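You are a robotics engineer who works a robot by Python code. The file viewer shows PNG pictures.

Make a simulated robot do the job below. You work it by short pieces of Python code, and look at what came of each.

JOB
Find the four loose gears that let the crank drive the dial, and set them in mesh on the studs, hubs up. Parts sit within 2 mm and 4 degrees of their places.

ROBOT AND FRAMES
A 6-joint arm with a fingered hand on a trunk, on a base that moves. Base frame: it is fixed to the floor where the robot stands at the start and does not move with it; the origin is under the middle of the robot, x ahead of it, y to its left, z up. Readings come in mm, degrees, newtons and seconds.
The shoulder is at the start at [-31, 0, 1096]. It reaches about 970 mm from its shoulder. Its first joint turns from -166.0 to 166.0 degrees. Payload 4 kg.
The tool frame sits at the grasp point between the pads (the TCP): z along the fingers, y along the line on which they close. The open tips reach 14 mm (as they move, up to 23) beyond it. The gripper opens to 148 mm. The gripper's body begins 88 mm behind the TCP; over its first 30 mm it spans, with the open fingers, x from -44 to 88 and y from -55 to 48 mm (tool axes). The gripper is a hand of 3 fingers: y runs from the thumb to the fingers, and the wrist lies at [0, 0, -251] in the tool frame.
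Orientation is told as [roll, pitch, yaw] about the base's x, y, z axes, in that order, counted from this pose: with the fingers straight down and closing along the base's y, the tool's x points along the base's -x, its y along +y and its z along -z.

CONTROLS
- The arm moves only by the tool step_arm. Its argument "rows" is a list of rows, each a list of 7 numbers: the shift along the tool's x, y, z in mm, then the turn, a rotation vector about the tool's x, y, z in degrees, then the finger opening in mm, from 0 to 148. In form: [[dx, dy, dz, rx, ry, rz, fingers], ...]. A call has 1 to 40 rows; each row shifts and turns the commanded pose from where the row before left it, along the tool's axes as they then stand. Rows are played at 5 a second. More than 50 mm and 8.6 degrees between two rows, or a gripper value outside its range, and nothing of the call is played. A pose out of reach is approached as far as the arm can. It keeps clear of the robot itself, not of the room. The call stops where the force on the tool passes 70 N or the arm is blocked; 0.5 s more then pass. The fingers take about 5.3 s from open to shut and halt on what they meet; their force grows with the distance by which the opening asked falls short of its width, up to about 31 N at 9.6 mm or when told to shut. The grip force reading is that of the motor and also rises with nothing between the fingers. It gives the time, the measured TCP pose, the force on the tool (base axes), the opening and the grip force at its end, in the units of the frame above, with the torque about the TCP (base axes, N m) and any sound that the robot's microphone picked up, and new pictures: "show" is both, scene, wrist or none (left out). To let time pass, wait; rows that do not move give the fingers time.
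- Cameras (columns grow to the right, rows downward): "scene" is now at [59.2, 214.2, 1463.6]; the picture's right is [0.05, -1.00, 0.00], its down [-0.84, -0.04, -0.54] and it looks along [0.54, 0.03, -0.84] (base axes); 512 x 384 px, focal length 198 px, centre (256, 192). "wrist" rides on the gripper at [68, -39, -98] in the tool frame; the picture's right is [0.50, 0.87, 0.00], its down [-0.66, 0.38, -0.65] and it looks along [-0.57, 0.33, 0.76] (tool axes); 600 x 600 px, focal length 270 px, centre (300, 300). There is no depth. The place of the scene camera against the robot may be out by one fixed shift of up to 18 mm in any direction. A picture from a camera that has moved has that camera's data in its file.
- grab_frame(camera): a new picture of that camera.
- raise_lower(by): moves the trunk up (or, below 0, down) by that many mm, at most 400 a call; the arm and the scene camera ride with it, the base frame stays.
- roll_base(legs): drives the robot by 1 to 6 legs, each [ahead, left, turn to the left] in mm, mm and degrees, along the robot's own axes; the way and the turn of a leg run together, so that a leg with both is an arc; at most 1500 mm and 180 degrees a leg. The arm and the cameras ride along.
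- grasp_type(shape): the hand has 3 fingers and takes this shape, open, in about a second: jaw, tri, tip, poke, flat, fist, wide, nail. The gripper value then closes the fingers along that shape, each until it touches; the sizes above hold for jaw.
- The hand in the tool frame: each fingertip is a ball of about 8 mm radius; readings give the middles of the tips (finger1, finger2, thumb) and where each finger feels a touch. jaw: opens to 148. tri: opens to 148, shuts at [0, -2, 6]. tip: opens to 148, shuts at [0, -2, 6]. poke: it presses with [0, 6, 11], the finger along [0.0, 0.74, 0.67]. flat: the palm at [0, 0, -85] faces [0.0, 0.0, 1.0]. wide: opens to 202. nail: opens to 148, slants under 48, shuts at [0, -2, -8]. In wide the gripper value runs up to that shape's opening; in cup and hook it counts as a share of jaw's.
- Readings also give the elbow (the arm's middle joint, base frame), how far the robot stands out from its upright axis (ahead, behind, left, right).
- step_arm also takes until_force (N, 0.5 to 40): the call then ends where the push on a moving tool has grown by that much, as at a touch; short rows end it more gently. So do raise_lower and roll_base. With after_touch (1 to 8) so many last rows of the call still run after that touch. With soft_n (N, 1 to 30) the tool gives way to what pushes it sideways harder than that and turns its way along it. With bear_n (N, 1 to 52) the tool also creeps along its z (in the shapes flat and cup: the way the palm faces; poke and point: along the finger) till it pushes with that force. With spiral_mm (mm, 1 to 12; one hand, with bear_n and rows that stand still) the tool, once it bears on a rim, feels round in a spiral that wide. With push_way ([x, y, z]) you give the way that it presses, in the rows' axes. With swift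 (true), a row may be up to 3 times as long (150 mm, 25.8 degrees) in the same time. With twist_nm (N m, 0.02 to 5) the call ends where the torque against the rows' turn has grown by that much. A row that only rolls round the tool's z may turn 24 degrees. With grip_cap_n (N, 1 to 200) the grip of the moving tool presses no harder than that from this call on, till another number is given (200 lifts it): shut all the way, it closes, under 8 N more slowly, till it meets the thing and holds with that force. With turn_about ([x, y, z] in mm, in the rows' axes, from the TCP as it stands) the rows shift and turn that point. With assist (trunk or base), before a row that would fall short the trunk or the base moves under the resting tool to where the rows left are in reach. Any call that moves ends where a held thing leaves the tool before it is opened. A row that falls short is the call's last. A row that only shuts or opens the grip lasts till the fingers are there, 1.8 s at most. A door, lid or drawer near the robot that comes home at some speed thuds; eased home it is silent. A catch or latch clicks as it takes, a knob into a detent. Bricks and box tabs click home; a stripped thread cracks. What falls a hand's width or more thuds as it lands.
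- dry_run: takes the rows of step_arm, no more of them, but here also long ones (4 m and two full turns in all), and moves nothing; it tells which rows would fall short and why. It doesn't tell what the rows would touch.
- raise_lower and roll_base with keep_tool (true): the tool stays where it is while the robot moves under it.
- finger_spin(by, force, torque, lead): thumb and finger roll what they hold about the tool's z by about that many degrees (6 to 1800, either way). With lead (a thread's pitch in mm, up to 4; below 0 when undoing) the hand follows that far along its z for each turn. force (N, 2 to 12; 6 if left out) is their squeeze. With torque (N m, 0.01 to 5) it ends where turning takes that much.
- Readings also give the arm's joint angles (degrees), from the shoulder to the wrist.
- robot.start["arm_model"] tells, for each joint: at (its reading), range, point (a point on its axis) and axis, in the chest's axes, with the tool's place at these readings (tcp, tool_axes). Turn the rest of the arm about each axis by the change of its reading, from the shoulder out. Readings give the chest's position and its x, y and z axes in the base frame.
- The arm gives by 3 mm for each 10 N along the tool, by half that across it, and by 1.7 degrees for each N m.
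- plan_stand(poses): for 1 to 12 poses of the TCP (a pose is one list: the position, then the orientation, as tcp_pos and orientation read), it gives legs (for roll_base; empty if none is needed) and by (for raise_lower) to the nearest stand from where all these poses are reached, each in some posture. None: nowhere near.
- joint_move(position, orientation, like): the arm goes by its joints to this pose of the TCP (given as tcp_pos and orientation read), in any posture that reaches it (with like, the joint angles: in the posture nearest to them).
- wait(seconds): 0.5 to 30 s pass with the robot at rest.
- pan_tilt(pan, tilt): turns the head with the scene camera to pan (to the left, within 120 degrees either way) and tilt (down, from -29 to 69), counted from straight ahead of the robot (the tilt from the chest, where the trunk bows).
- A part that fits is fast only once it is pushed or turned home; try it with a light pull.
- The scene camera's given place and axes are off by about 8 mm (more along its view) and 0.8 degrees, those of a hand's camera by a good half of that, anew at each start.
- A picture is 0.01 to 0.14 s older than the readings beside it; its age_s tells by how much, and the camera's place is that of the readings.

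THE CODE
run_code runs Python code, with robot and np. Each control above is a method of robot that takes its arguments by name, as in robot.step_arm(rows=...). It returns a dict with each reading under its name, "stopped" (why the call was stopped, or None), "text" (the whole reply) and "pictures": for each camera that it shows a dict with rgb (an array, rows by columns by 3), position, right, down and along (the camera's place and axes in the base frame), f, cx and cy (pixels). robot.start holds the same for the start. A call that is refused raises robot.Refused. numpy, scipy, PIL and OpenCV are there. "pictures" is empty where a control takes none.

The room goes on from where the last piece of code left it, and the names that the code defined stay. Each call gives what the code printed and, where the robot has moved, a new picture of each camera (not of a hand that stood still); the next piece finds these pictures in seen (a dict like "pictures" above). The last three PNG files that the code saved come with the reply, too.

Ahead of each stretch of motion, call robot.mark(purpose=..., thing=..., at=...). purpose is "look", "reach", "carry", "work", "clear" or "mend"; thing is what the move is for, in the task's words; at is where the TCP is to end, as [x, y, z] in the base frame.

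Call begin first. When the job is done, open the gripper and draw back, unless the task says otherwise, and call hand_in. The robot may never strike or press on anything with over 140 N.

Request:
begin()

```text
The code runs in /workdir/runs/start0.
t: 0.0
tcp_pos: [277.4, 308.4, 1200.9]
orientation: [0.0, 0.0, 0.0]
contact_force: [0.2, 0.0, 0.1]
ft_torque: [0.03, 0.0, -0.01]
finger_gap: 148.0
grip_force: 0.1
shape: jaw
fingertips: [[70.1, 41.3, 6.6], [-71.0, 41.3, 5.7], [0.4, -82.1, 5.4]]
joint angles: [-51.0, 1.9, 0.0, 90.1, -7.0, 82.4, -38.4]
elbow: [59.5, 39.3, 1458.4]
trunk travel left (down, up): [-248.0, 69.0]
robot x, y, heading: [4.0, 1.9, -0.1]
stands out: [360.0, 294.0, 363.0, 260.0]
chest position: [-60.6, 0.0, 1099.5]
chest axes: [[0.9878, 0.0, -0.1556], [0.0, 1.0, 0.0], [0.1556, 0.0, 0.9878]]
head pan, tilt: [2.8, 57.0]
at 0 s; pictures: scene, wrist
```

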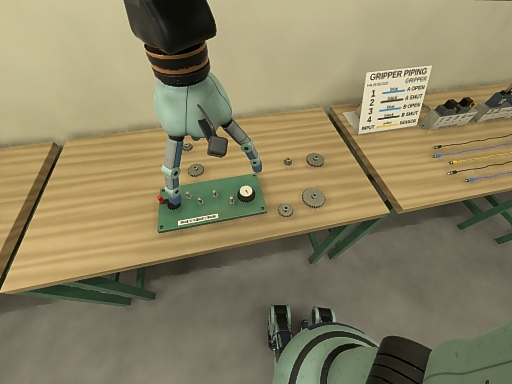

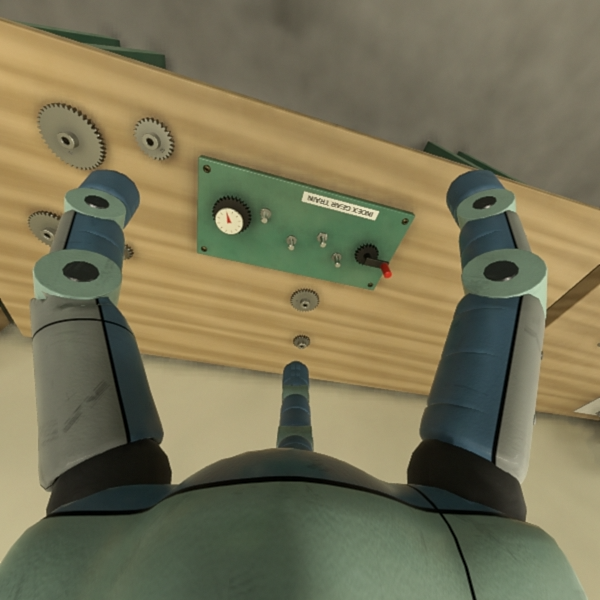

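```python
from PIL import Image
import cv2, json
s=robot.start
for k,v in s.items():
    if k not in('pictures','text'): print(k,v)
for k,p in s['pictures'].items():
    print(k,{a:b for a,b in p.items() if a!='rgb'})
def crop(p,box,scale,name):
    im=Image.fromarray(p['rgb'] if isinstance(p,dict) else p).crop(box)
    im=im.resize((int(im.width*scale),int(im.height*scale)),Image.LANCZOS); im.save(name)
crop(s['pictures']['scene'],(130,120,350,250),5,'a.png')
crop(s['pictures']['wrist'],(20,80,440,380),3,'b.png')
```

```text
stopped None
t 0.0
tcp_pos [277.4, 308.4, 1200.9]
orientation [0.0, 0.0, 0.0]
contact_force [0.2, 0.0, 0.1]
ft_torque [0.03, 0.0, -0.01]
finger_gap 148.0
grip_force 0.1
shape jaw
fingertips [[70.1, 41.3, 6.6], [-71.0, 41.3, 5.7], [0.4, -82.1, 5.4]]
joint angles [-51.0, 1.9, 0.0, 90.1, -7.0, 82.4, -38.4]
elbow [59.5, 39.3, 1458.4]
trunk travel left (down, up) [-248.0, 69.0]
robot x, y, heading [4.0, 1.9, -0.1]
stands out [360.0, 294.0, 363.0, 260.0]
chest position [-60.6, 0.0, 1099.5]
chest axes [[0.9878, 0.0, -0.1556], [0.0, 1.0, 0.0], [0.1556, 0.0, 0.9878]]
head pan, tilt [2.8, 57.0]
arm_model {'at': [-50.99, 1.85, 0.0, 90.09, -7.0, 82.45, -38.41], 'range': [[-164.0, 164.0], [-84.0, 118.0], [0.0, 0.0], [2.0, 147.0], [-164.0, 164.0], [-115.0, 115.0], [-172.0, 172.0]], 'point': [[30.0, 0.0, -167.5], [30.0, 0.0, 0.0], [32.3, 2.8, 112.3], [61.5, 38.9, 373.0], [131.9, 125.8, 407.2], [279.7, 308.3, 399.3], [290.6, 308.4, 330.1]], 'axis': [[0.0, 0.0, -1.0], [-0.7771, 0.6294, 0.0], [0.0, 0.0, 0.0], [-0.7771, 0.6294, 0.0], [0.629, 0.7766, -0.0339], [-0.7739, 0.6215, -0.1218], [0.1556, 0.0002, -0.9878]], 'slides': [False, False, False, False, False, False, False], 'tcp': [318.7, 308.4, 151.6], 'tool_axes': [[-0.9878, 0.0002, -0.1556], [0.0002, 1.0, 0.0002],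 [0.1556, 0.0002, -0.9878]]}
scene {'position': array([  59.2,  214.2, 1463.6]), 'right': array([ 0.0495, -0.9988,  0.    ]), 'down': array([-0.8381, -0.0416, -0.544 ]), 'along': array([ 0.5433,  0.0269, -0.8391]), 'f': 198.2, 'cx': 256.0, 'cy': 192.0, 'age_s': 0.029}
wrist {'position': array([ 210.3,  269.5, 1300.5]), 'right': array([-0.5002,  0.8659,  0.0009]), 'down': array([0.6554, 0.378 , 0.6539]), 'along': array([ 0.5659,  0.3276, -0.7566]), 'f': 269.8, 'cx': 300.0, 'cy': 300.0, 'age_s': 0.047}
at 0 s; pictures: a.png, b.png
```

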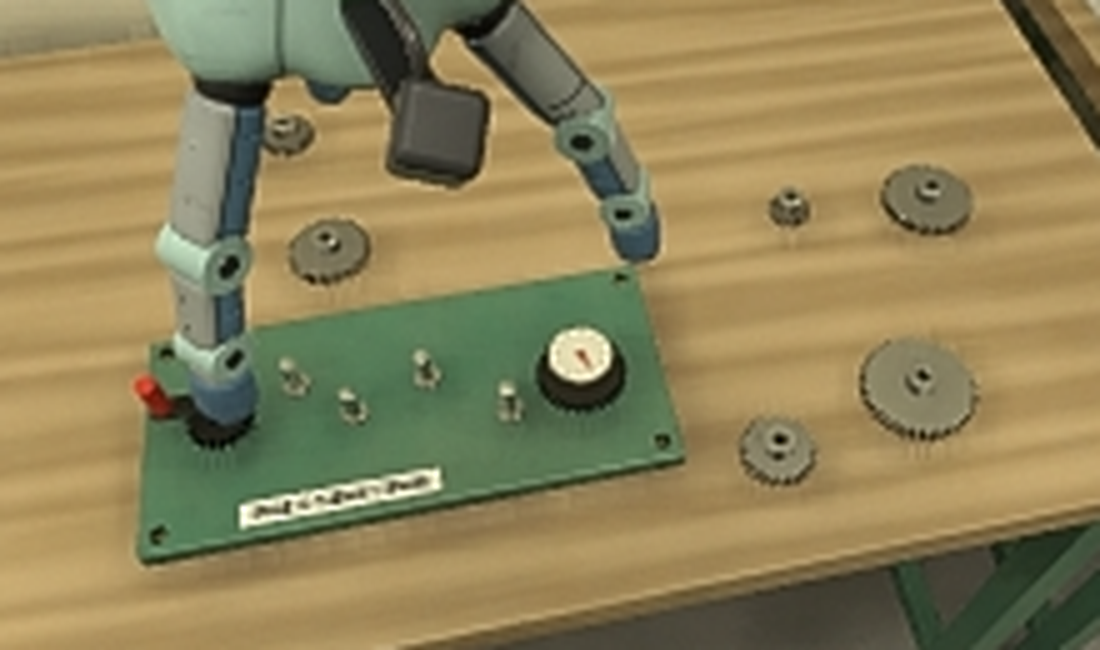

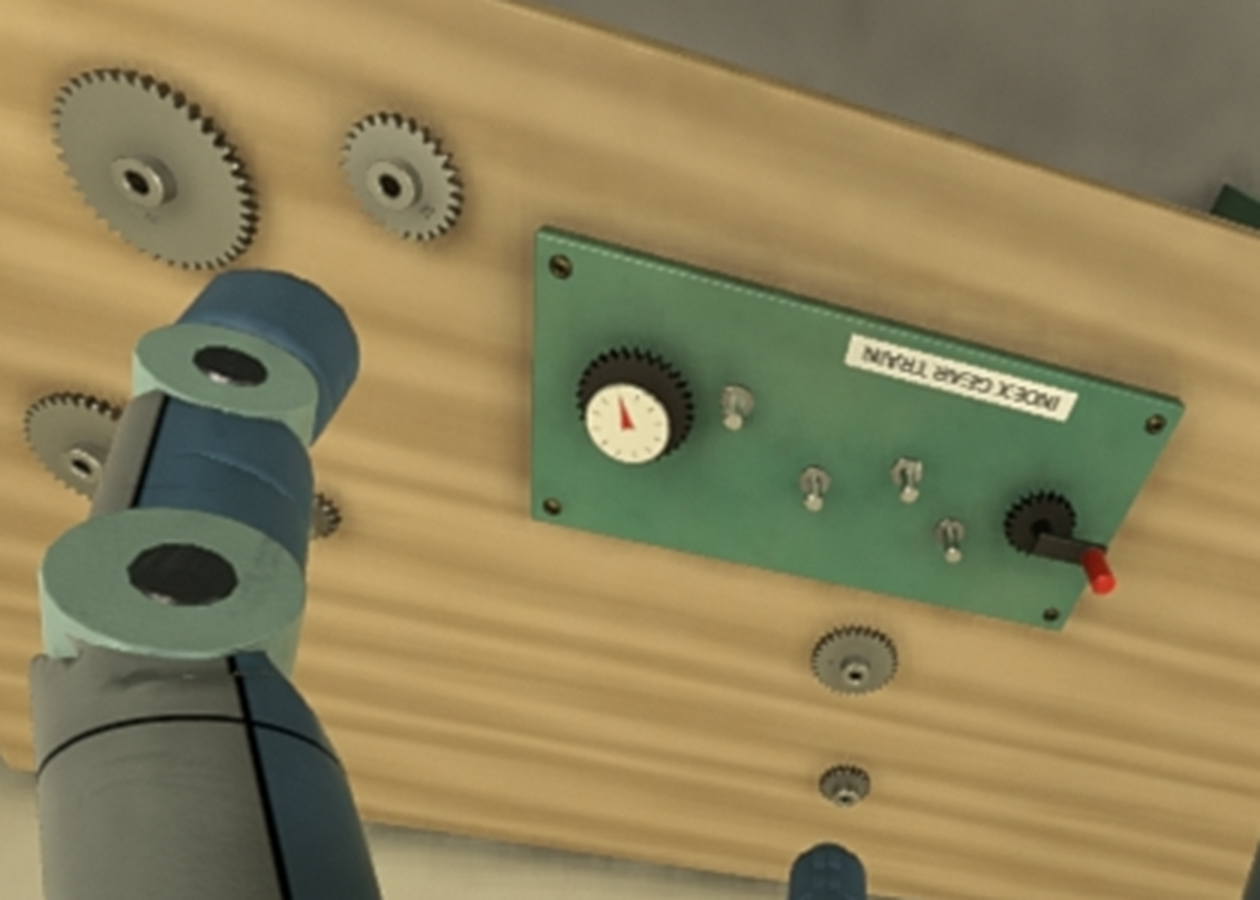

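```python
def avg(cam,n=6):
    fs=[robot.grab_frame(camera=cam) for i in range(n)]
    ps=[f['pictures'][cam] for f in fs]
    p=dict(ps[-1]); p['rgb']=np.clip(np.mean([q['rgb'].astype(float) for q in ps],0)+.5,0,255).astype(np.uint8)
    return p
S0=avg('scene',8); W0=avg('wrist',8)
def ray(p,u,v):
    d=np.array(p['along'])+np.array(p['right'])*(u-p['cx'])/p['f']+np.array(p['down'])*(v-p['cy'])/p['f']
    return np.array(p['position'],float),d/np.linalg.norm(d)
def onz(p,u,v,z):
    o,d=ray(p,u,v); return o+d*(z-o[2])/d[2]
def proj(p,X):
    d=np.array(X,float)-p['position']; z=d@p['along']
    return np.stack([p['cx']+p['f']*(d@p['right'])/z,p['cy']+p['f']*(d@p['down'])/z],-1)
def tri(obs):
    A=np.zeros((3,3));b=np.zeros(3)
    for p,u,v in obs:
        o,d=ray(p,u,v);M=np.eye(3)-np.outer(d,d);A+=M;b+=M@o
    X=np.linalg.solve(A,b)
    return X,[np.round(proj(p,X)-[u,v],1) for p,u,v in obs]
sc=lambda x,y:(S0,130+x/5,120+y/5)
wr=lambda x,y:(W0,20+x/3,80+y/3)
for n,a,b in [('scr near right',(662,441),(561,266)),('scr far right',(621,277),(552,507)),('scr near left',(158,536),(1155,423)),('scr far left',(167,353),(1051,614)),('dial',(581,354),(627,423)),('big',(922,375),(136,183)),('mid',(779,439),(390,186)),('g far',(326,238),(855,674)),('g far small',(283,124),(845,797)),('g5',(930,188),(83,465)),('stud4',(507,387),(732,422)),('stud3',(421,356),(813,503)),('stud2',(346,396),(910,494)),('stud1',(286,365),(953,555))]:
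    X,r=tri([sc(*a),wr(*b)]);print(n,X.round(1),r)
crop(S0,(130,120,350,250),5,'a.png')
crop(W0,(180,140,420,360),5,'b.png')
crop(W0,(20,80,200,280),5,'c.png')
```

```text
scr near right [375.6 208.4 876.7] [array([-0.,  0.]), array([-0.1,  0. ])]
scr far right [508.  243.9 880.2] [array([-0.2,  0.4]), array([-0.8,  0.6])]
scr near left [292.6 524.1 871.3] [array([1. , 0.5]), array([1.2, 1.6])]
scr far left [424.8 556.4 878.4] [array([0.8, 0.7]), array([0.7, 1.7])]
dial [414.3 264.6 919.1] [array([-0.2,  0.2]), array([-0.5,  0.1])]
big [440.   27.  872.5] [array([ 0.1, -0.1]), array([ 0.2, -0.2])]
mid [381.6 129.8 875.8] [array([ 0., -0.]), array([ 0., -0.])]
g far [505.8 452.6 915. ] [array([0.4, 0.4]), array([0.4, 1. ])]
g far small [705.2 559.7 828.9] [array([-0.1,  0.5]), array([-0.5,  0.7])]
g5 [6.208e+02 4.000e-01 8.705e+02] [array([ 0. , -0.2]), array([ 0.2, -0.4])]
stud4 [387.6 310.  918.2] [array([-0.,  0.]), array([-0.1, -0. ])]
stud3 [401.  364.8 930.4] [array([ 0.3, -0. ]), array([0.5, 0.2])]
stud2 [382.1 414.6 907. ] [array([0.4, 0.1]), array([0.7, 0.5])]
stud1 [404.9 460.  904.2] [array([0.6, 0.3]), array([0.8, 1. ])]
at 0 s; pictures: a.png, b.png, c.png
```

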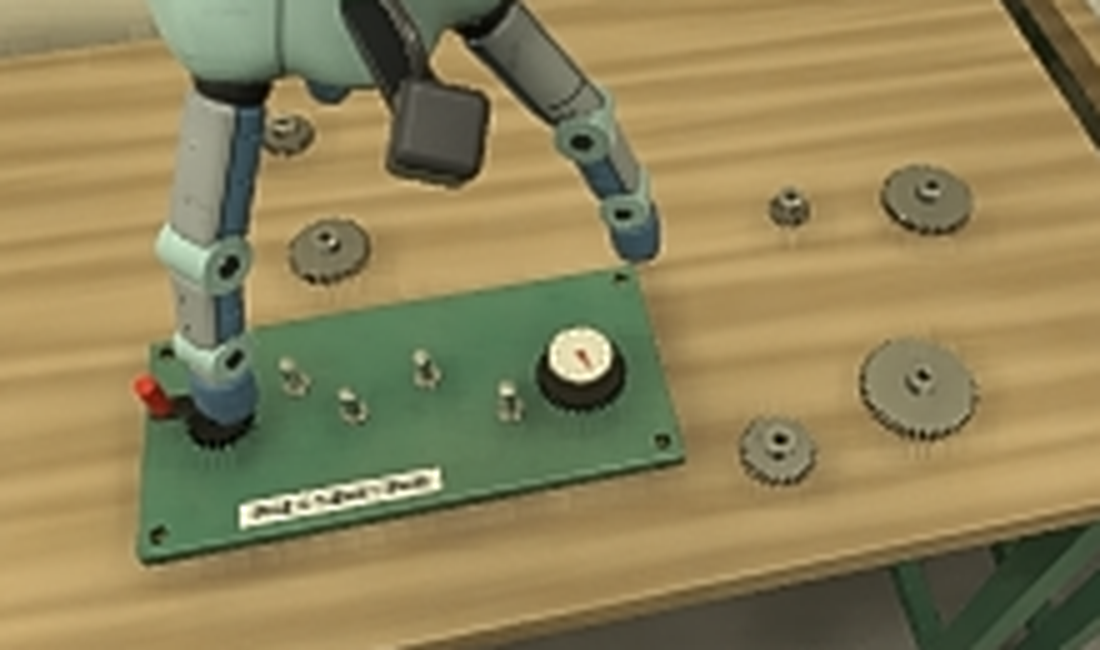

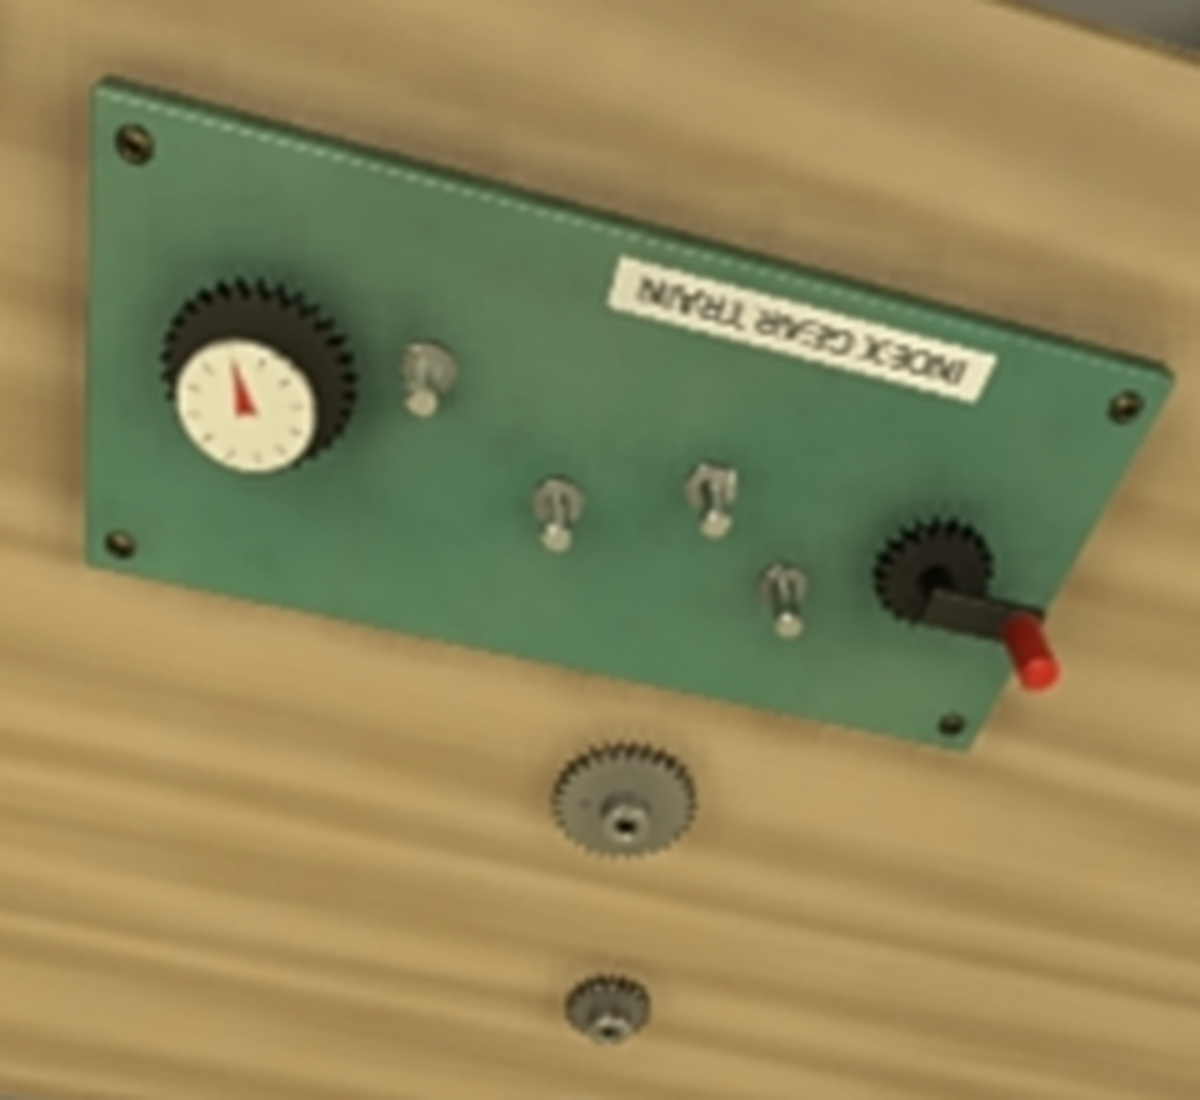

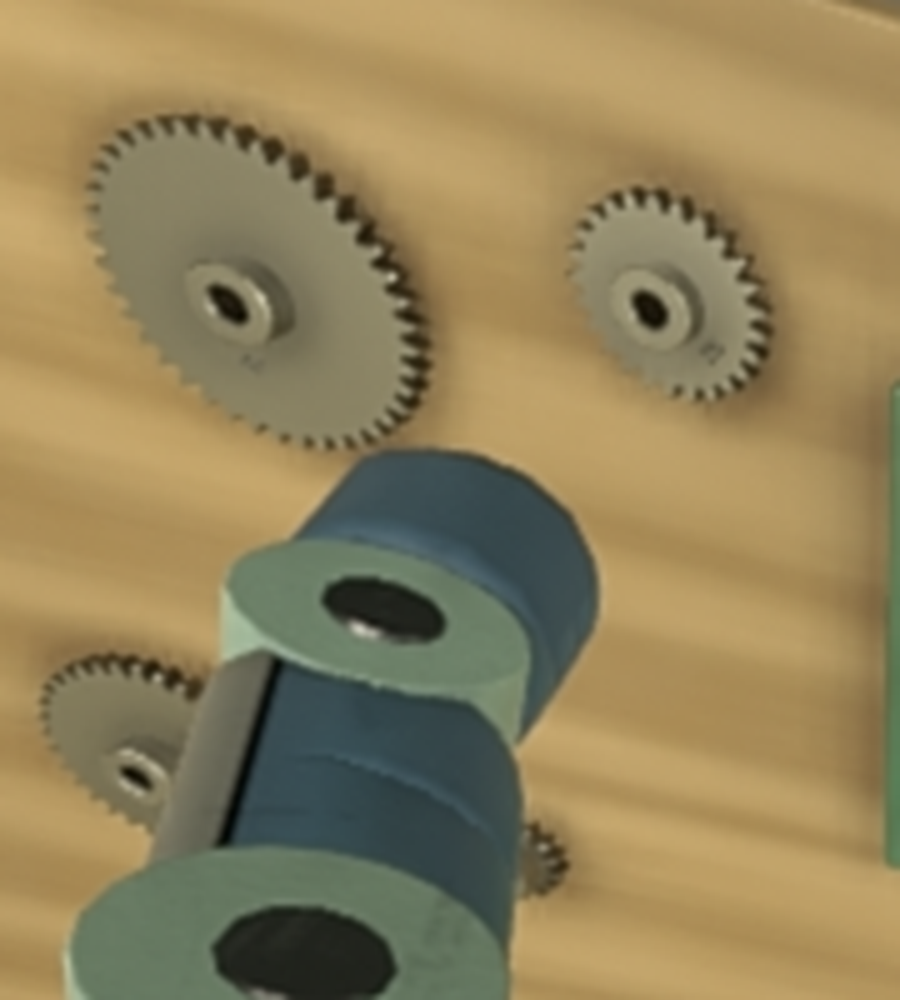

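```python
def ortho(p,cx,cy,z,hw,hh,s,name=None,grid=None):
    # top view: up=+x, left=+y ; s px/mm
    W=int(2*hw*s);H=int(2*hh*s)
    jj,ii=np.meshgrid(np.arange(W)+.5,np.arange(H)+.5)
    X=np.stack([cx+hh-ii/s,cy+hw-jj/s,np.full(ii.shape,float(z))],-1)
    uv=proj(p,X).astype(np.float32)-.5
    im=cv2.remap(p['rgb'],uv[...,0],uv[...,1],cv2.INTER_CUBIC)
    if grid:
        im=im.copy()
        for x in np.arange(np.ceil((cx-hh)/grid)*grid,cx+hh,grid):
            i=int((cx+hh-x)*s);cv2.line(im,(0,i),(12,i),(255,0,0),1);cv2.putText(im,'%d'%x,(14,i+4),0,.4,(255,0,0))
        for y in np.arange(np.ceil((cy-hw)/grid)*grid,cy+hw,grid):
            j=int((cy+hw-y)*s);cv2.line(im,(j,0),(j,12),(255,0,0),1);cv2.putText(im,'%d'%y,(j-12,24),0,.4,(255,0,0))
    if name: Image.fromarray(im).save(name)
    return im
ortho(W0,480,280,875,340,220,2,'a.png',50);ortho(S0,480,280,875,340,220,2,'b.png',50)
ortho(W0,400,385,878,200,130,3.5,'c.png',20)
```

```text
at 0 s; pictures: a.png, b.png, c.png
```

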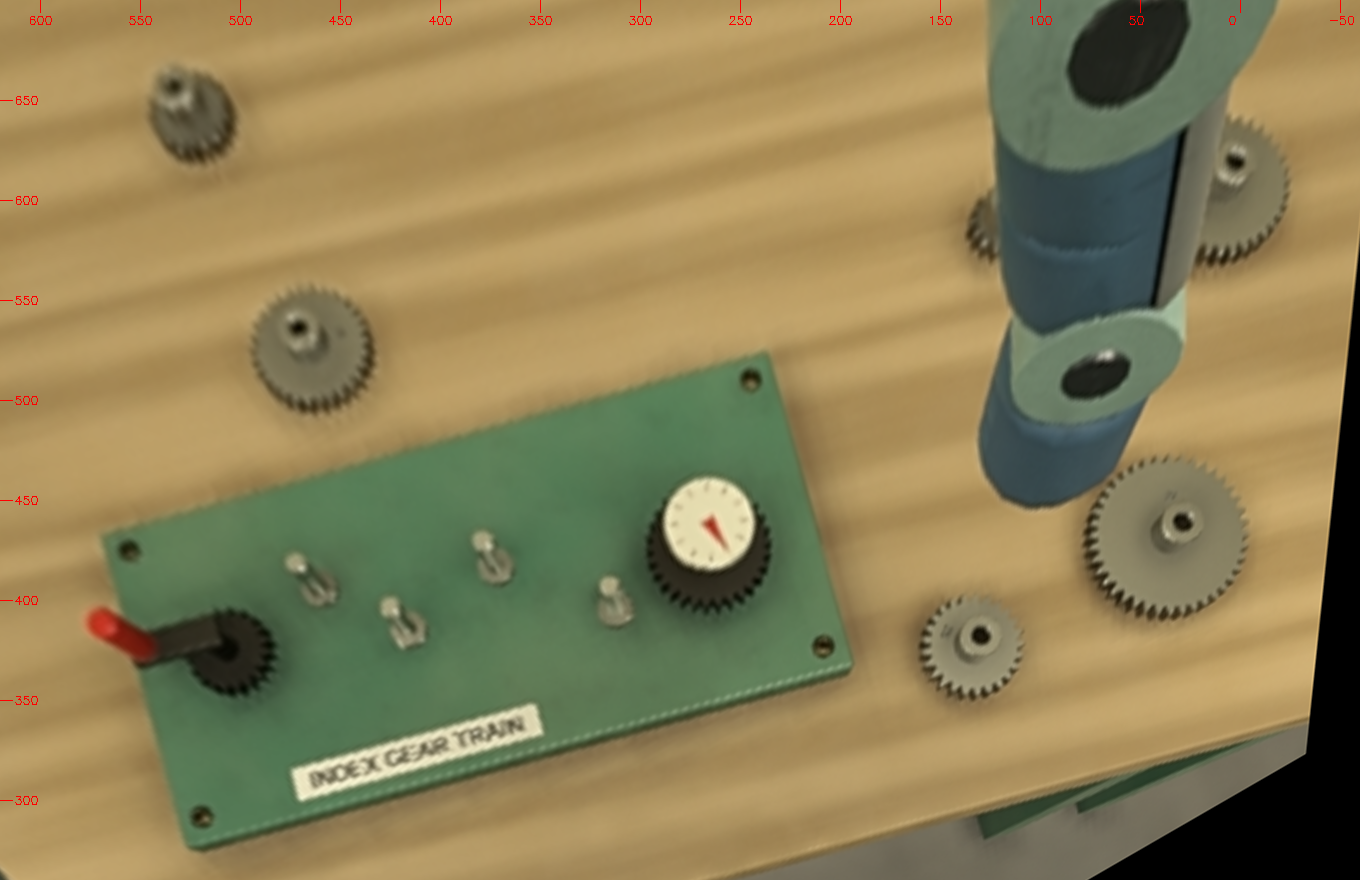

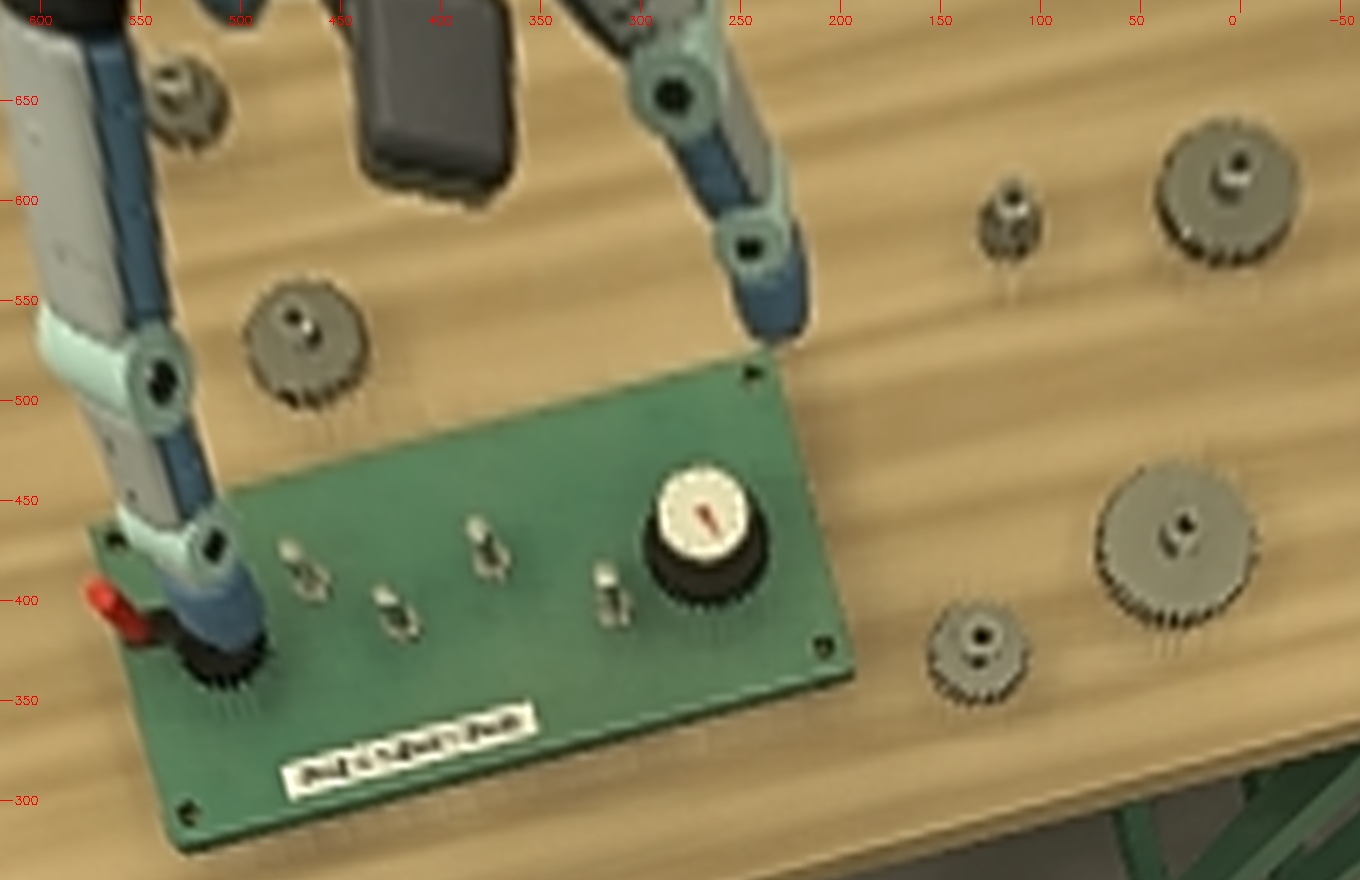

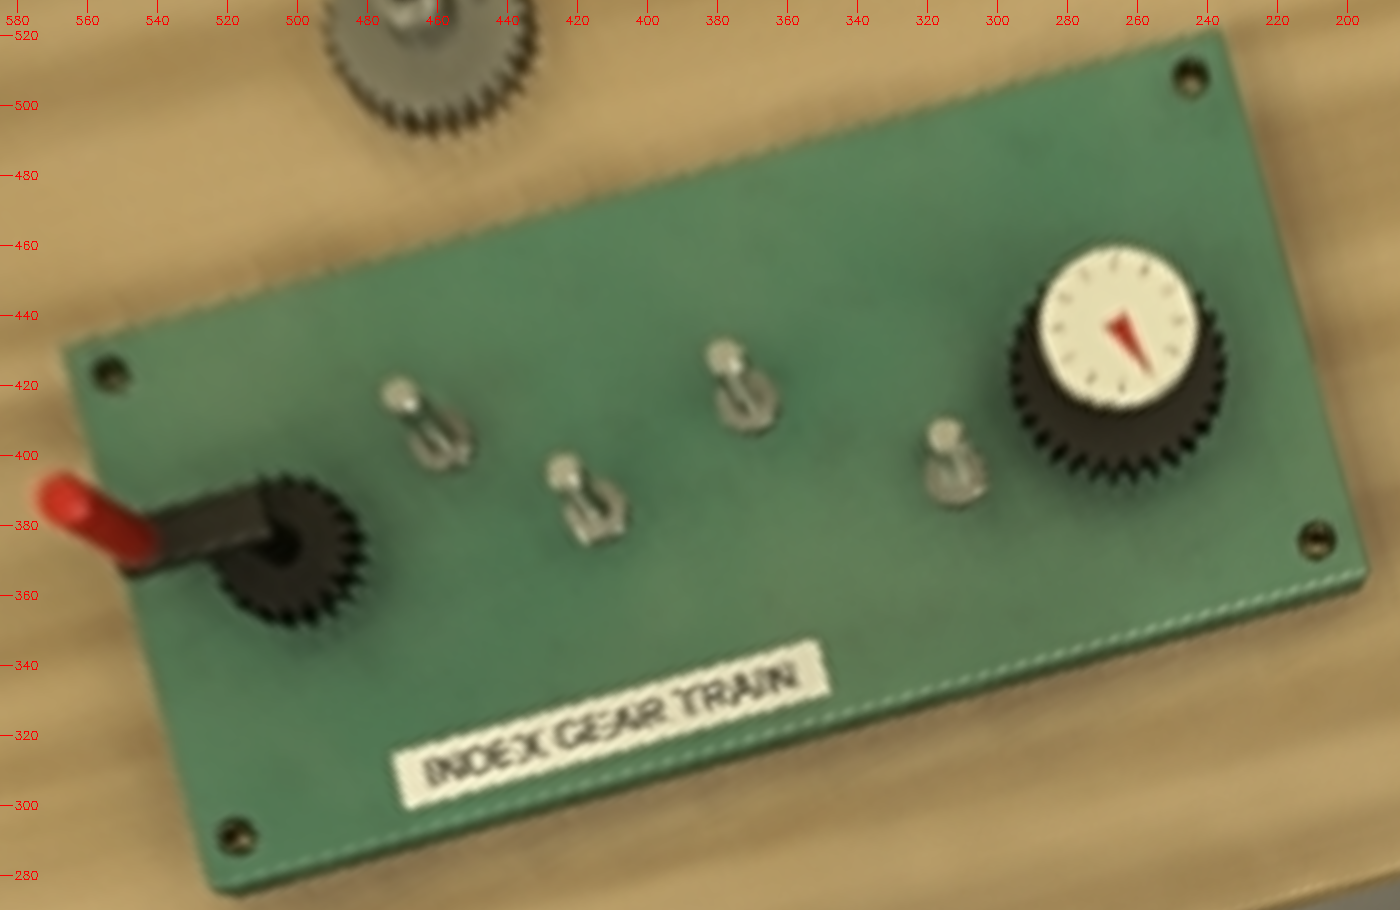

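```python
from scipy.spatial.transform import Rotation as Rot
from scipy.optimize import least_squares, minimize
from scipy import ndimage as ndi
R0=np.diag([-1.,1,-1])
def Rof(o): return Rot.from_euler('xyz',o,degrees=True).as_matrix()@R0
def samp(p,X,img=None):
    uv=proj(p,X)-.5
    g=p['rgb'].astype(float).mean(2) if img is None else img
    return ndi.map_coordinates(g,[uv[...,1],uv[...,0]],order=1)
def count(p,c,z,r,a0=0,a1=360,search=2):
    g=p['rgb'].astype(float).mean(2)
    th=np.radians(np.arange(a0,a1,1.)); Ns=np.arange(10,50); E=np.exp(-1j*np.outer(Ns,th)); best={}
    for dx in np.arange(-search,search+.1,.5):
      for dy in np.arange(-search,search+.1,.5):
        for dr in(-1,0,1):
            X=np.stack([c[0]+dx+(r+dr)*np.cos(th),c[1]+dy+(r+dr)*np.sin(th),np.full(th.shape,z)],-1)
            v=samp(p,X,g); v=v-ndi.gaussian_filter1d(v,15); a=abs(E@v)/len(th)
            for n,x in zip(Ns,a):
                if x>best.get(n,(0,))[0]: best[n]=(round(x,1),int(n),float(dx),float(dy),dr)
    return sorted(best.values(),reverse=True)[:3]
for n,c,r in [('A',(431,37),38.5),('B',(376,134),24),('E',(525,464),29),('crank',(372,503),20.5),('dial',(425,265.5),29.5),('F',(642,524),20)]:
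    print(n,count(W0,c,875,r))
for k in [(375,133,880,-28),(431,35,880,-28),(607,5,880,-28),(587,113,880,-28),(408,463,890,0),(397,313,890,-28)]:
    print(k,robot.plan_stand(poses=[[k[0],k[1],k[2],0,0,k[3]]])['text'])
```

```text
A [(np.float64(12.1), 39, 1.0, -1.0, 0), (np.float64(9.8), 38, 0.5, 0.0, -1), (np.float64(9.7), 40, 2.0, -2.0, 0)]
B [(np.float64(12.8), 25, 1.5, -1.0, -1), (np.float64(12.7), 24, 0.5, 0.0, -1), (np.float64(9.7), 23, 0.5, 1.0, -1)]
E [(np.float64(3.2), 29, 2.0, 1.0, -1), (np.float64(2.8), 30, 1.0, 2.0, 0), (np.float64(2.5), 28, 0.0, 1.0, -1)]
crank [(np.float64(2.4), 19, -0.5, -0.5, -1), (np.float64(2.4), 18, 2.0, 1.5, 0), (np.float64(2.3), 22, 1.5, 1.0, 1)]
dial [(np.float64(4.7), 10, -2.0, 2.0, 1), (np.float64(4.2), 12, -2.0, -1.0, -1), (np.float64(3.8), 29, -1.5, 0.0, 0)]
F [(np.float64(2.4), 10, -1.0, -2.0, -1), (np.float64(1.9), 11, 2.0, -1.0, 0), (np.float64(1.5), 19, 2.0, 1.5, 0)]
(375, 133, 880, -28) legs: []
by: 0.0
(431, 35, 880, -28) legs: []
by: 0.0
(607, 5, 880, -28) legs: [[75.0, 0.0, 0.0]]
by: 0.0
(587, 113, 880, -28) legs: [[75.0, 0.0, 0.0]]
by: 0.0
(408, 463, 890, 0) legs: [[75.0, 75.0, 0.0]]
by: 0.0
(397, 313, 890, -28) legs: []
by: 0.0
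at 0 s; pictures: scene, wrist
```

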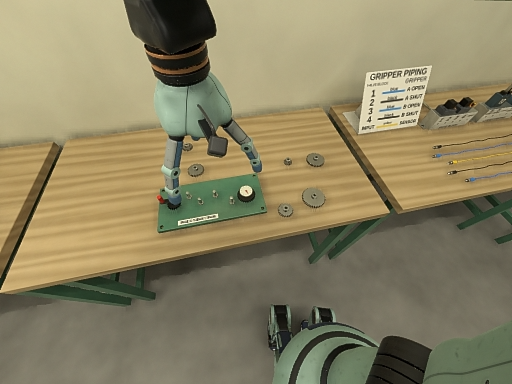

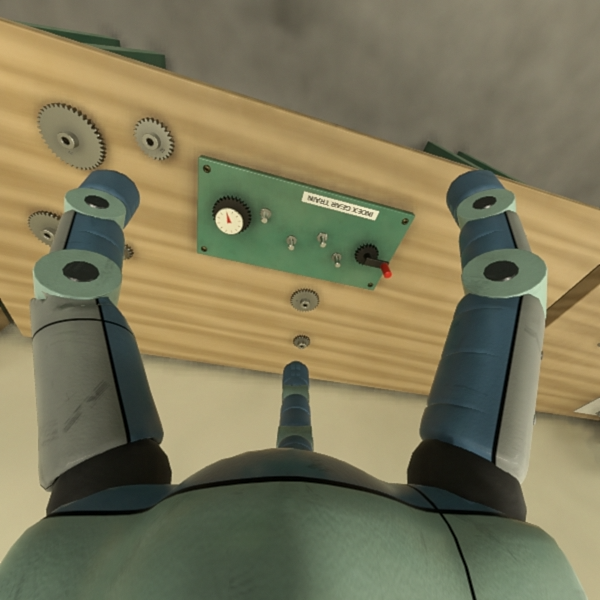

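```python
last=robot.start
def plan(p0,R_0,g0,ways,vmax=40,wmax=8,ease=True):
    """ways: list of (pos,yaw,gap). smooth path through the way points -> rows"""
    P=[np.array(p0,float)]+[np.array(w[0],float) for w in ways]
    Rs=[R_0]+[Rof([0,0,w[1]] if np.isscalar(w[1]) else w[1]) for w in ways]
    G=[g0]+[w[2] for w in ways]
    rv=[Rot.from_matrix(R@R_0.T).as_rotvec(degrees=True) for R in Rs]
    Q=np.array([np.r_[p,r,g] for p,r,g in zip(P,rv,G)])
    L=[max(np.linalg.norm(Q[i+1,:3]-Q[i,:3])/vmax,np.linalg.norm(Q[i+1,3:6]-Q[i,3:6])/wmax,1e-3) for i in range(len(Q)-1)]
    T=np.r_[0,np.cumsum(L)]
    n=int(np.ceil(T[-1]-1e-6)); t=np.linspace(0,T[-1],n+1)
    q=np.stack([np.interp(t,T,Q[:,k]) for k in range(7)],1)
    if ease and n>=2:
        d=np.diff(q,axis=0); d=np.stack([np.convolve(d[:,k],[.3,.4,.3]) for k in range(7)],1)
        q=np.vstack([q[0],q[0]+np.cumsum(d,0)])
    rows=[]
    for a,b in zip(q[:-1],q[1:]):
        Ra=Rot.from_rotvec(a[3:6],degrees=True).as_matrix()@R_0; Rb=Rot.from_rotvec(b[3:6],degrees=True).as_matrix()@R_0
        rows.append([float(x) for x in np.r_[Ra.T@(b[:3]-a[:3]),Rot.from_matrix(Ra.T@Rb).as_rotvec(degrees=True),np.clip(b[6],0,148)]])
    return rows
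poses=[(380,130,870,-28),(437,30,870,-28),(618,-2,870,-28),(598,108,870,-28),(412,466,885,0),(412,466,950,0),(412,466,885,30),(397,313,885,-28),(618,-2,960,-28)]
for k in poses:
    rows=plan(last['tcp_pos'],Rof(last['orientation']),148,[(k[:3],k[3],50)])
    print(k,robot.dry_run(rows=rows)['text'])
print(robot.plan_stand(poses=[[k[0],k[1],k[2],0,0,k[3]] for k in poses])['text'])
```

```text
(380, 130, 870, -28) every row is in reach
fingertips at the last pose, as now bent (base frame): [[337.0, 199.0, 864.0], [462.0, 133.0, 864.0], [342.0, 58.0, 864.0]]
(437, 30, 870, -28) every row is in reach
fingertips at the last pose, as now bent (base frame): [[394.0, 100.0, 864.0], [519.0, 33.0, 864.0], [399.0, -42.0, 864.0]]
(618, -2, 870, -28) every row is in reach
fingertips at the last pose, as now bent (base frame): [[575.0, 68.0, 863.0], [700.0, 1.0, 863.0], [580.0, -74.0, 863.0]]
(598, 108, 870, -28) every row is in reach
fingertips at the last pose, as now bent (base frame): [[555.0, 178.0, 863.0], [680.0, 111.0, 863.0], [560.0, 36.0, 863.0]]
(412, 466, 885, 0) every row is in reach
fingertips at the last pose, as now bent (base frame): [[341.0, 507.0, 879.0], [483.0, 507.0, 879.0], [412.0, 384.0, 879.0]]
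(412, 466, 950, 0) every row is in reach
fingertips at the last pose, as now bent (base frame): [[342.0, 507.0, 944.0], [484.0, 507.0, 944.0], [413.0, 384.0, 944.0]]
(412, 466, 885, 30) every row is in reach
fingertips at the last pose, as now bent (base frame): [[330.0, 466.0, 879.0], [453.0, 537.0, 879.0], [453.0, 395.0, 879.0]]
(397, 313, 885, -28) every row is in reach
fingertips at the last pose, as now bent (base frame): [[354.0, 383.0, 879.0], [479.0, 316.0, 879.0], [359.0, 241.0, 879.0]]
(618, -2, 960, -28) every row is in reach
fingertips at the last pose, as now bent (base frame): [[575.0, 68.0, 954.0], [700.0, 1.0, 954.0], [580.0, -74.0, 954.0]]
legs: [[75.0, 75.0, 0.0]]
by: 0.0
at 0 s; pictures: scene, wrist
```

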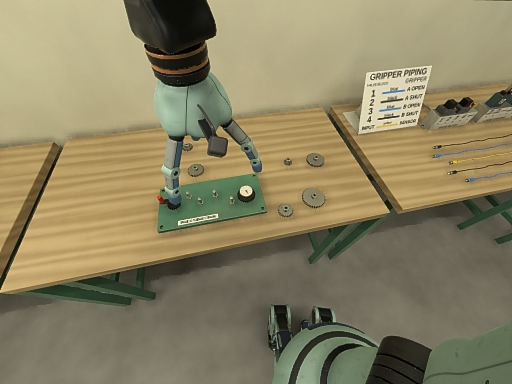

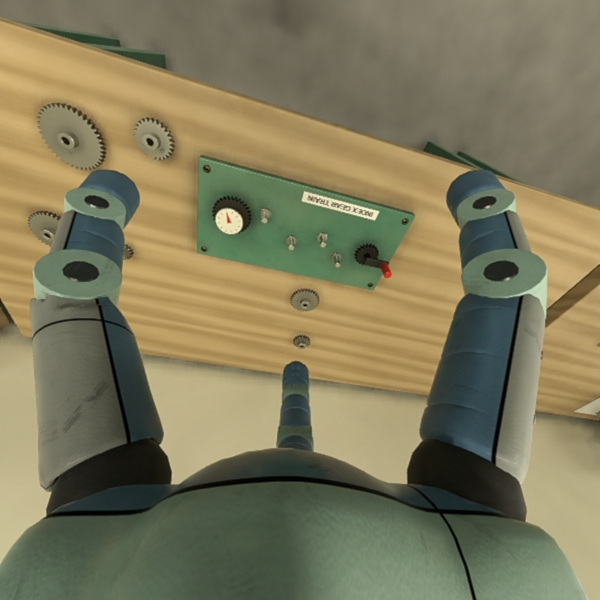

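```python
views=[]
def keep(r,name,n=5):
    p=avg('wrist',n); q=robot.grab_frame(camera='wrist')
    src=q if 'tcp_pos' in q else r
    p['tcp']=np.array(src['tcp_pos']);p['ori']=np.array(src['orientation']);p['name']=name;p['tips']=src.get('fingertips')
    views.append(p);return p
W0['tcp']=np.array(robot.start['tcp_pos']);W0['ori']=np.array(robot.start['orientation']);W0['name']='W0';views.append(W0)
gap=148
def show(r):
    print({k:r[k] for k in r if k in('stopped','t','tcp_pos','orientation','contact_force','ft_torque','finger_gap','grip_force','fingertips') or 'touch' in k or 'sound' in k or 'mean' in k})
def go(ways,vmax=40,wmax=7,ease=True,**kw):
    global last,gap
    rows=plan(last['tcp_pos'],Rof(last['orientation']),gap,ways,vmax,wmax,ease)
    last=robot.step_arm(rows=rows,**kw);gap=ways[-1][2];print(last['text']);return last
robot.mark(purpose='reach',thing='loose gear with 25 teeth',at=[378,131,885])
go([((372,252,1040),-28,70)],vmax=25)
W1=keep(last,'W1')
print(robot.grab_frame(camera='wrist')['text'])
crop(W1,(0,0,600,400),2.4,'a.png')
```

```text
t: 2.5
tcp_pos: [374.6, 252.5, 1040.7]
orientation: [0.2, 0.2, -28.2]
contact_force: [0.0, -0.6, -0.2]
ft_torque: [0.01, -0.01, 0.0]
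finger_gap: 59.4
grip_force: 0.0
shape: jaw
fingertips: [[29.8, 15.8, 4.0], [-29.4, 15.6, 4.3], [0.4, -37.2, 5.0]]
joint angles: [-34.3, 12.0, 0.0, 101.6, -5.6, 59.0, -25.0]
elbow: [118.1, 63.5, 1433.5]
joints allow a turn about the tool's z of: [190.0, -140.0]
trunk travel left (down, up): [-248.0, 69.0]
robot x, y, heading: [4.0, 1.9, -0.1]
stands out: [446.0, 294.0, 332.0, 260.0]
chest position: [-60.7, 0.0, 1099.5]
chest axes: [[0.9878, 0.0, -0.1556], [0.0, 1.0, 0.0], [0.1556, 0.0, 0.9878]]
head pan, tilt: [2.8, 57.0]
taken
at 3 s; pictures: scene, wrist, a.png
```

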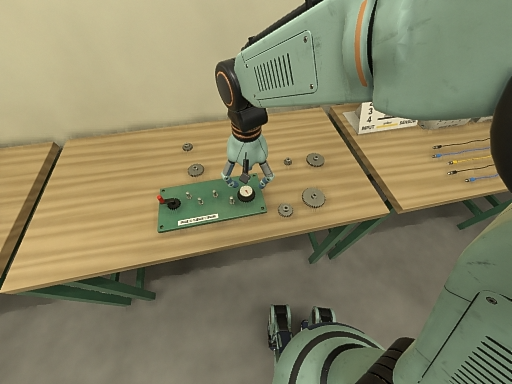

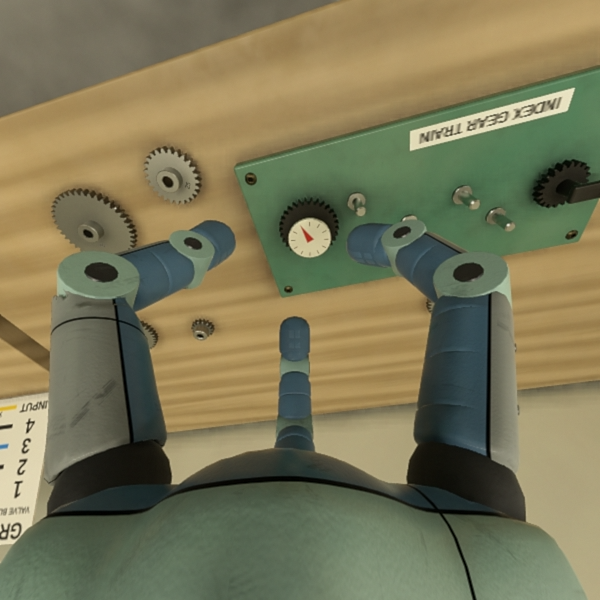

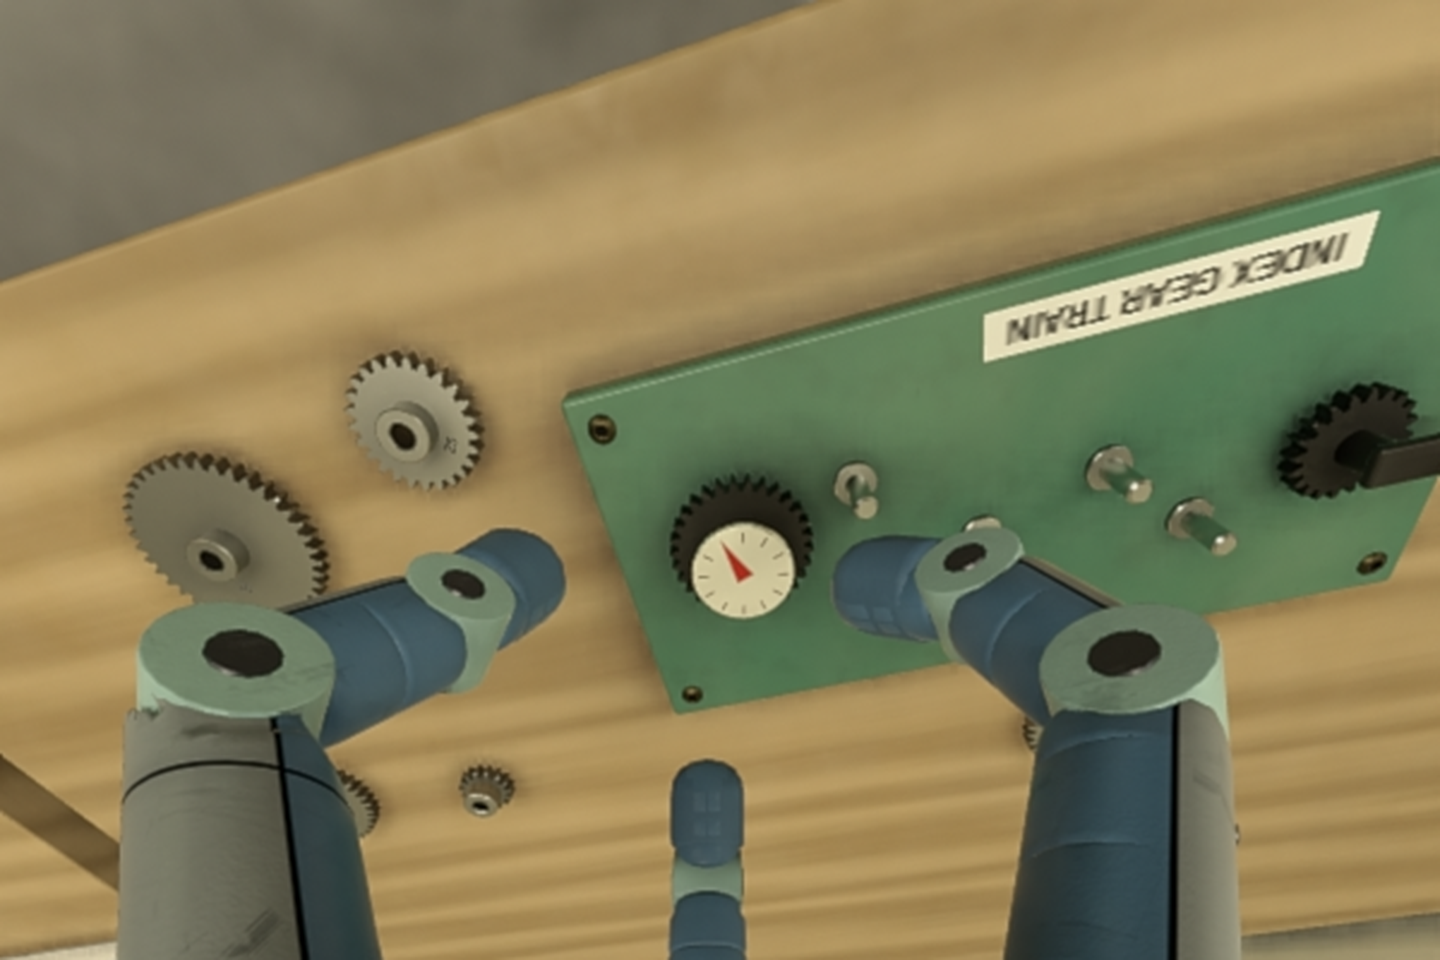

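```python
w1=lambda x,y:(W1,x/2.4,y/2.4)
wb=lambda x,y:(W0,180+x/5,140+y/5)
wc=lambda x,y:(W0,20+x/5,80+y/5)
for n,a,b in [('scr near right',w1(601,429),wb(134,144)),('scr far right',w1(692,694),wb(120,544)),('scr far left',w1(1371,563),wb(951,724)),('dial',w1(743,571),wb(246,405)),('big',w1(210,560),wc(227,303)),('mid',w1(403,435),wc(650,311)),('stud4',w1(865,508),wb(422,403)),('stud2',w1(1139,490),wb(716,524)),('stud1',w1(1223,544),wb(788,624)),('s4b',w1(856,483),wb(429,368)),('s2b',w1(1111,468),wb(712,489)),('s1b',w1(1191,520),wb(783,586)),('lab1',w1(984,314),wb(620,256)),('lab2',w1(984,362),wb(607,305)),('lab3',w1(1380,210),wb(997,355)),('lab4',w1(1361,265),wb(976,403))]:
    X,r=tri([a,b]);print(n,X.round(1),r)
print({a:b for a,b in W1.items() if a!='rgb'})
for p in views:
    R=Rof(p['ori']);print(R.T@(p['position']-p['tcp']),R.T@p['right'],R.T@p['along'])
S1=avg('scene',8)
ortho(W1,400,385,872,200,100,3.5,'a.png',20)
ortho(W1,410,80,866,110,80,6,'b.png',20)
ortho(W1,590,80,866,110,60,6,'c.png',20)
```

```text
scr near right [368.4 210.6 896.3] [array([ 0.6, -0.2]), array([-0.4, -0.1])]
scr far right [539.5 241.6 832.5] [array([ 0.1, -0.1]), array([-0.1, -0. ])]
scr far left [430.1 563.8 860.7] [array([-0.2,  1.1]), array([ 0.2, -0.5])]
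dial [431.2 264.9 883.3] [array([0.1, 1.2]), array([ 0.2, -0.7])]
big [435.4  30.4 878.3] [array([0.2, 1.2]), array([ 0.3, -0.9])]
mid [376.  134.6 888.7] [array([-0.4,  0.9]), array([ 0.5, -0.4])]
stud4 [401.8 313.9 882.8] [array([0.4, 1.6]), array([ 0.1, -1. ])]
stud2 [388.9 419.4 888.1] [array([0. , 1.5]), array([ 0.2, -0.8])]
stud1 [409.9 464.3 888.7] [array([-0.1,  1.2]), array([ 0.2, -0.6])]
s4b [398.1 312.5 864.8] [array([0.4, 1.3]), array([-0. , -0.9])]
s2b [388.6 419.2 864.2] [array([0.1, 1.2]), array([ 0.1, -0.7])]
s1b [409.8 464.9 863.6] [array([-0.1,  0.5]), array([ 0.1, -0.3])]
lab1 [334.6 348.7 865.7] [array([0.7, 1.4]), array([-0.2, -0.9])]
lab2 [350.  353.1 866.1] [array([0.5, 1.2]), array([-0.1, -0.8])]
lab3 [300.8 475.5 861.6] [array([0.2, 1.3]), array([ 0. , -0.6])]
lab4 [316.8 480.3 861.4] [array([0.3, 2.2]), array([ 0.1, -1.1])]
{'position': array([ 294.6,  249.4, 1140.2]), 'right': array([-0.0316,  0.9995,  0.0039]), 'down': array([0.7568, 0.0214, 0.6534]), 'along': array([ 0.6529,  0.0236, -0.7571]), 'f': 269.8, 'cx': 300.0, 'cy': 300.0, 'age_s': 0.036, 'tcp': array([ 374.6,  252.5, 1040.7]), 'ori': array([  0.2,   0.2, -28.2]), 'name': 'W1', 'tips': [[29.8, 15.8, 4.0], [-29.4, 15.6, 4.3], [0.4, -37.2, 5.0]]}
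[ 67.1 -38.9 -99.6] [ 0.5002  0.8659 -0.0009] [-0.5659  0.3276  0.7566]
[ 69.386268   -40.18937845 -99.39929413] [0.50017424 0.86593244 0.00086859] [-0.56689016  0.32668927  0.75627075]
at 3 s; pictures: a.png, b.png, c.png
```

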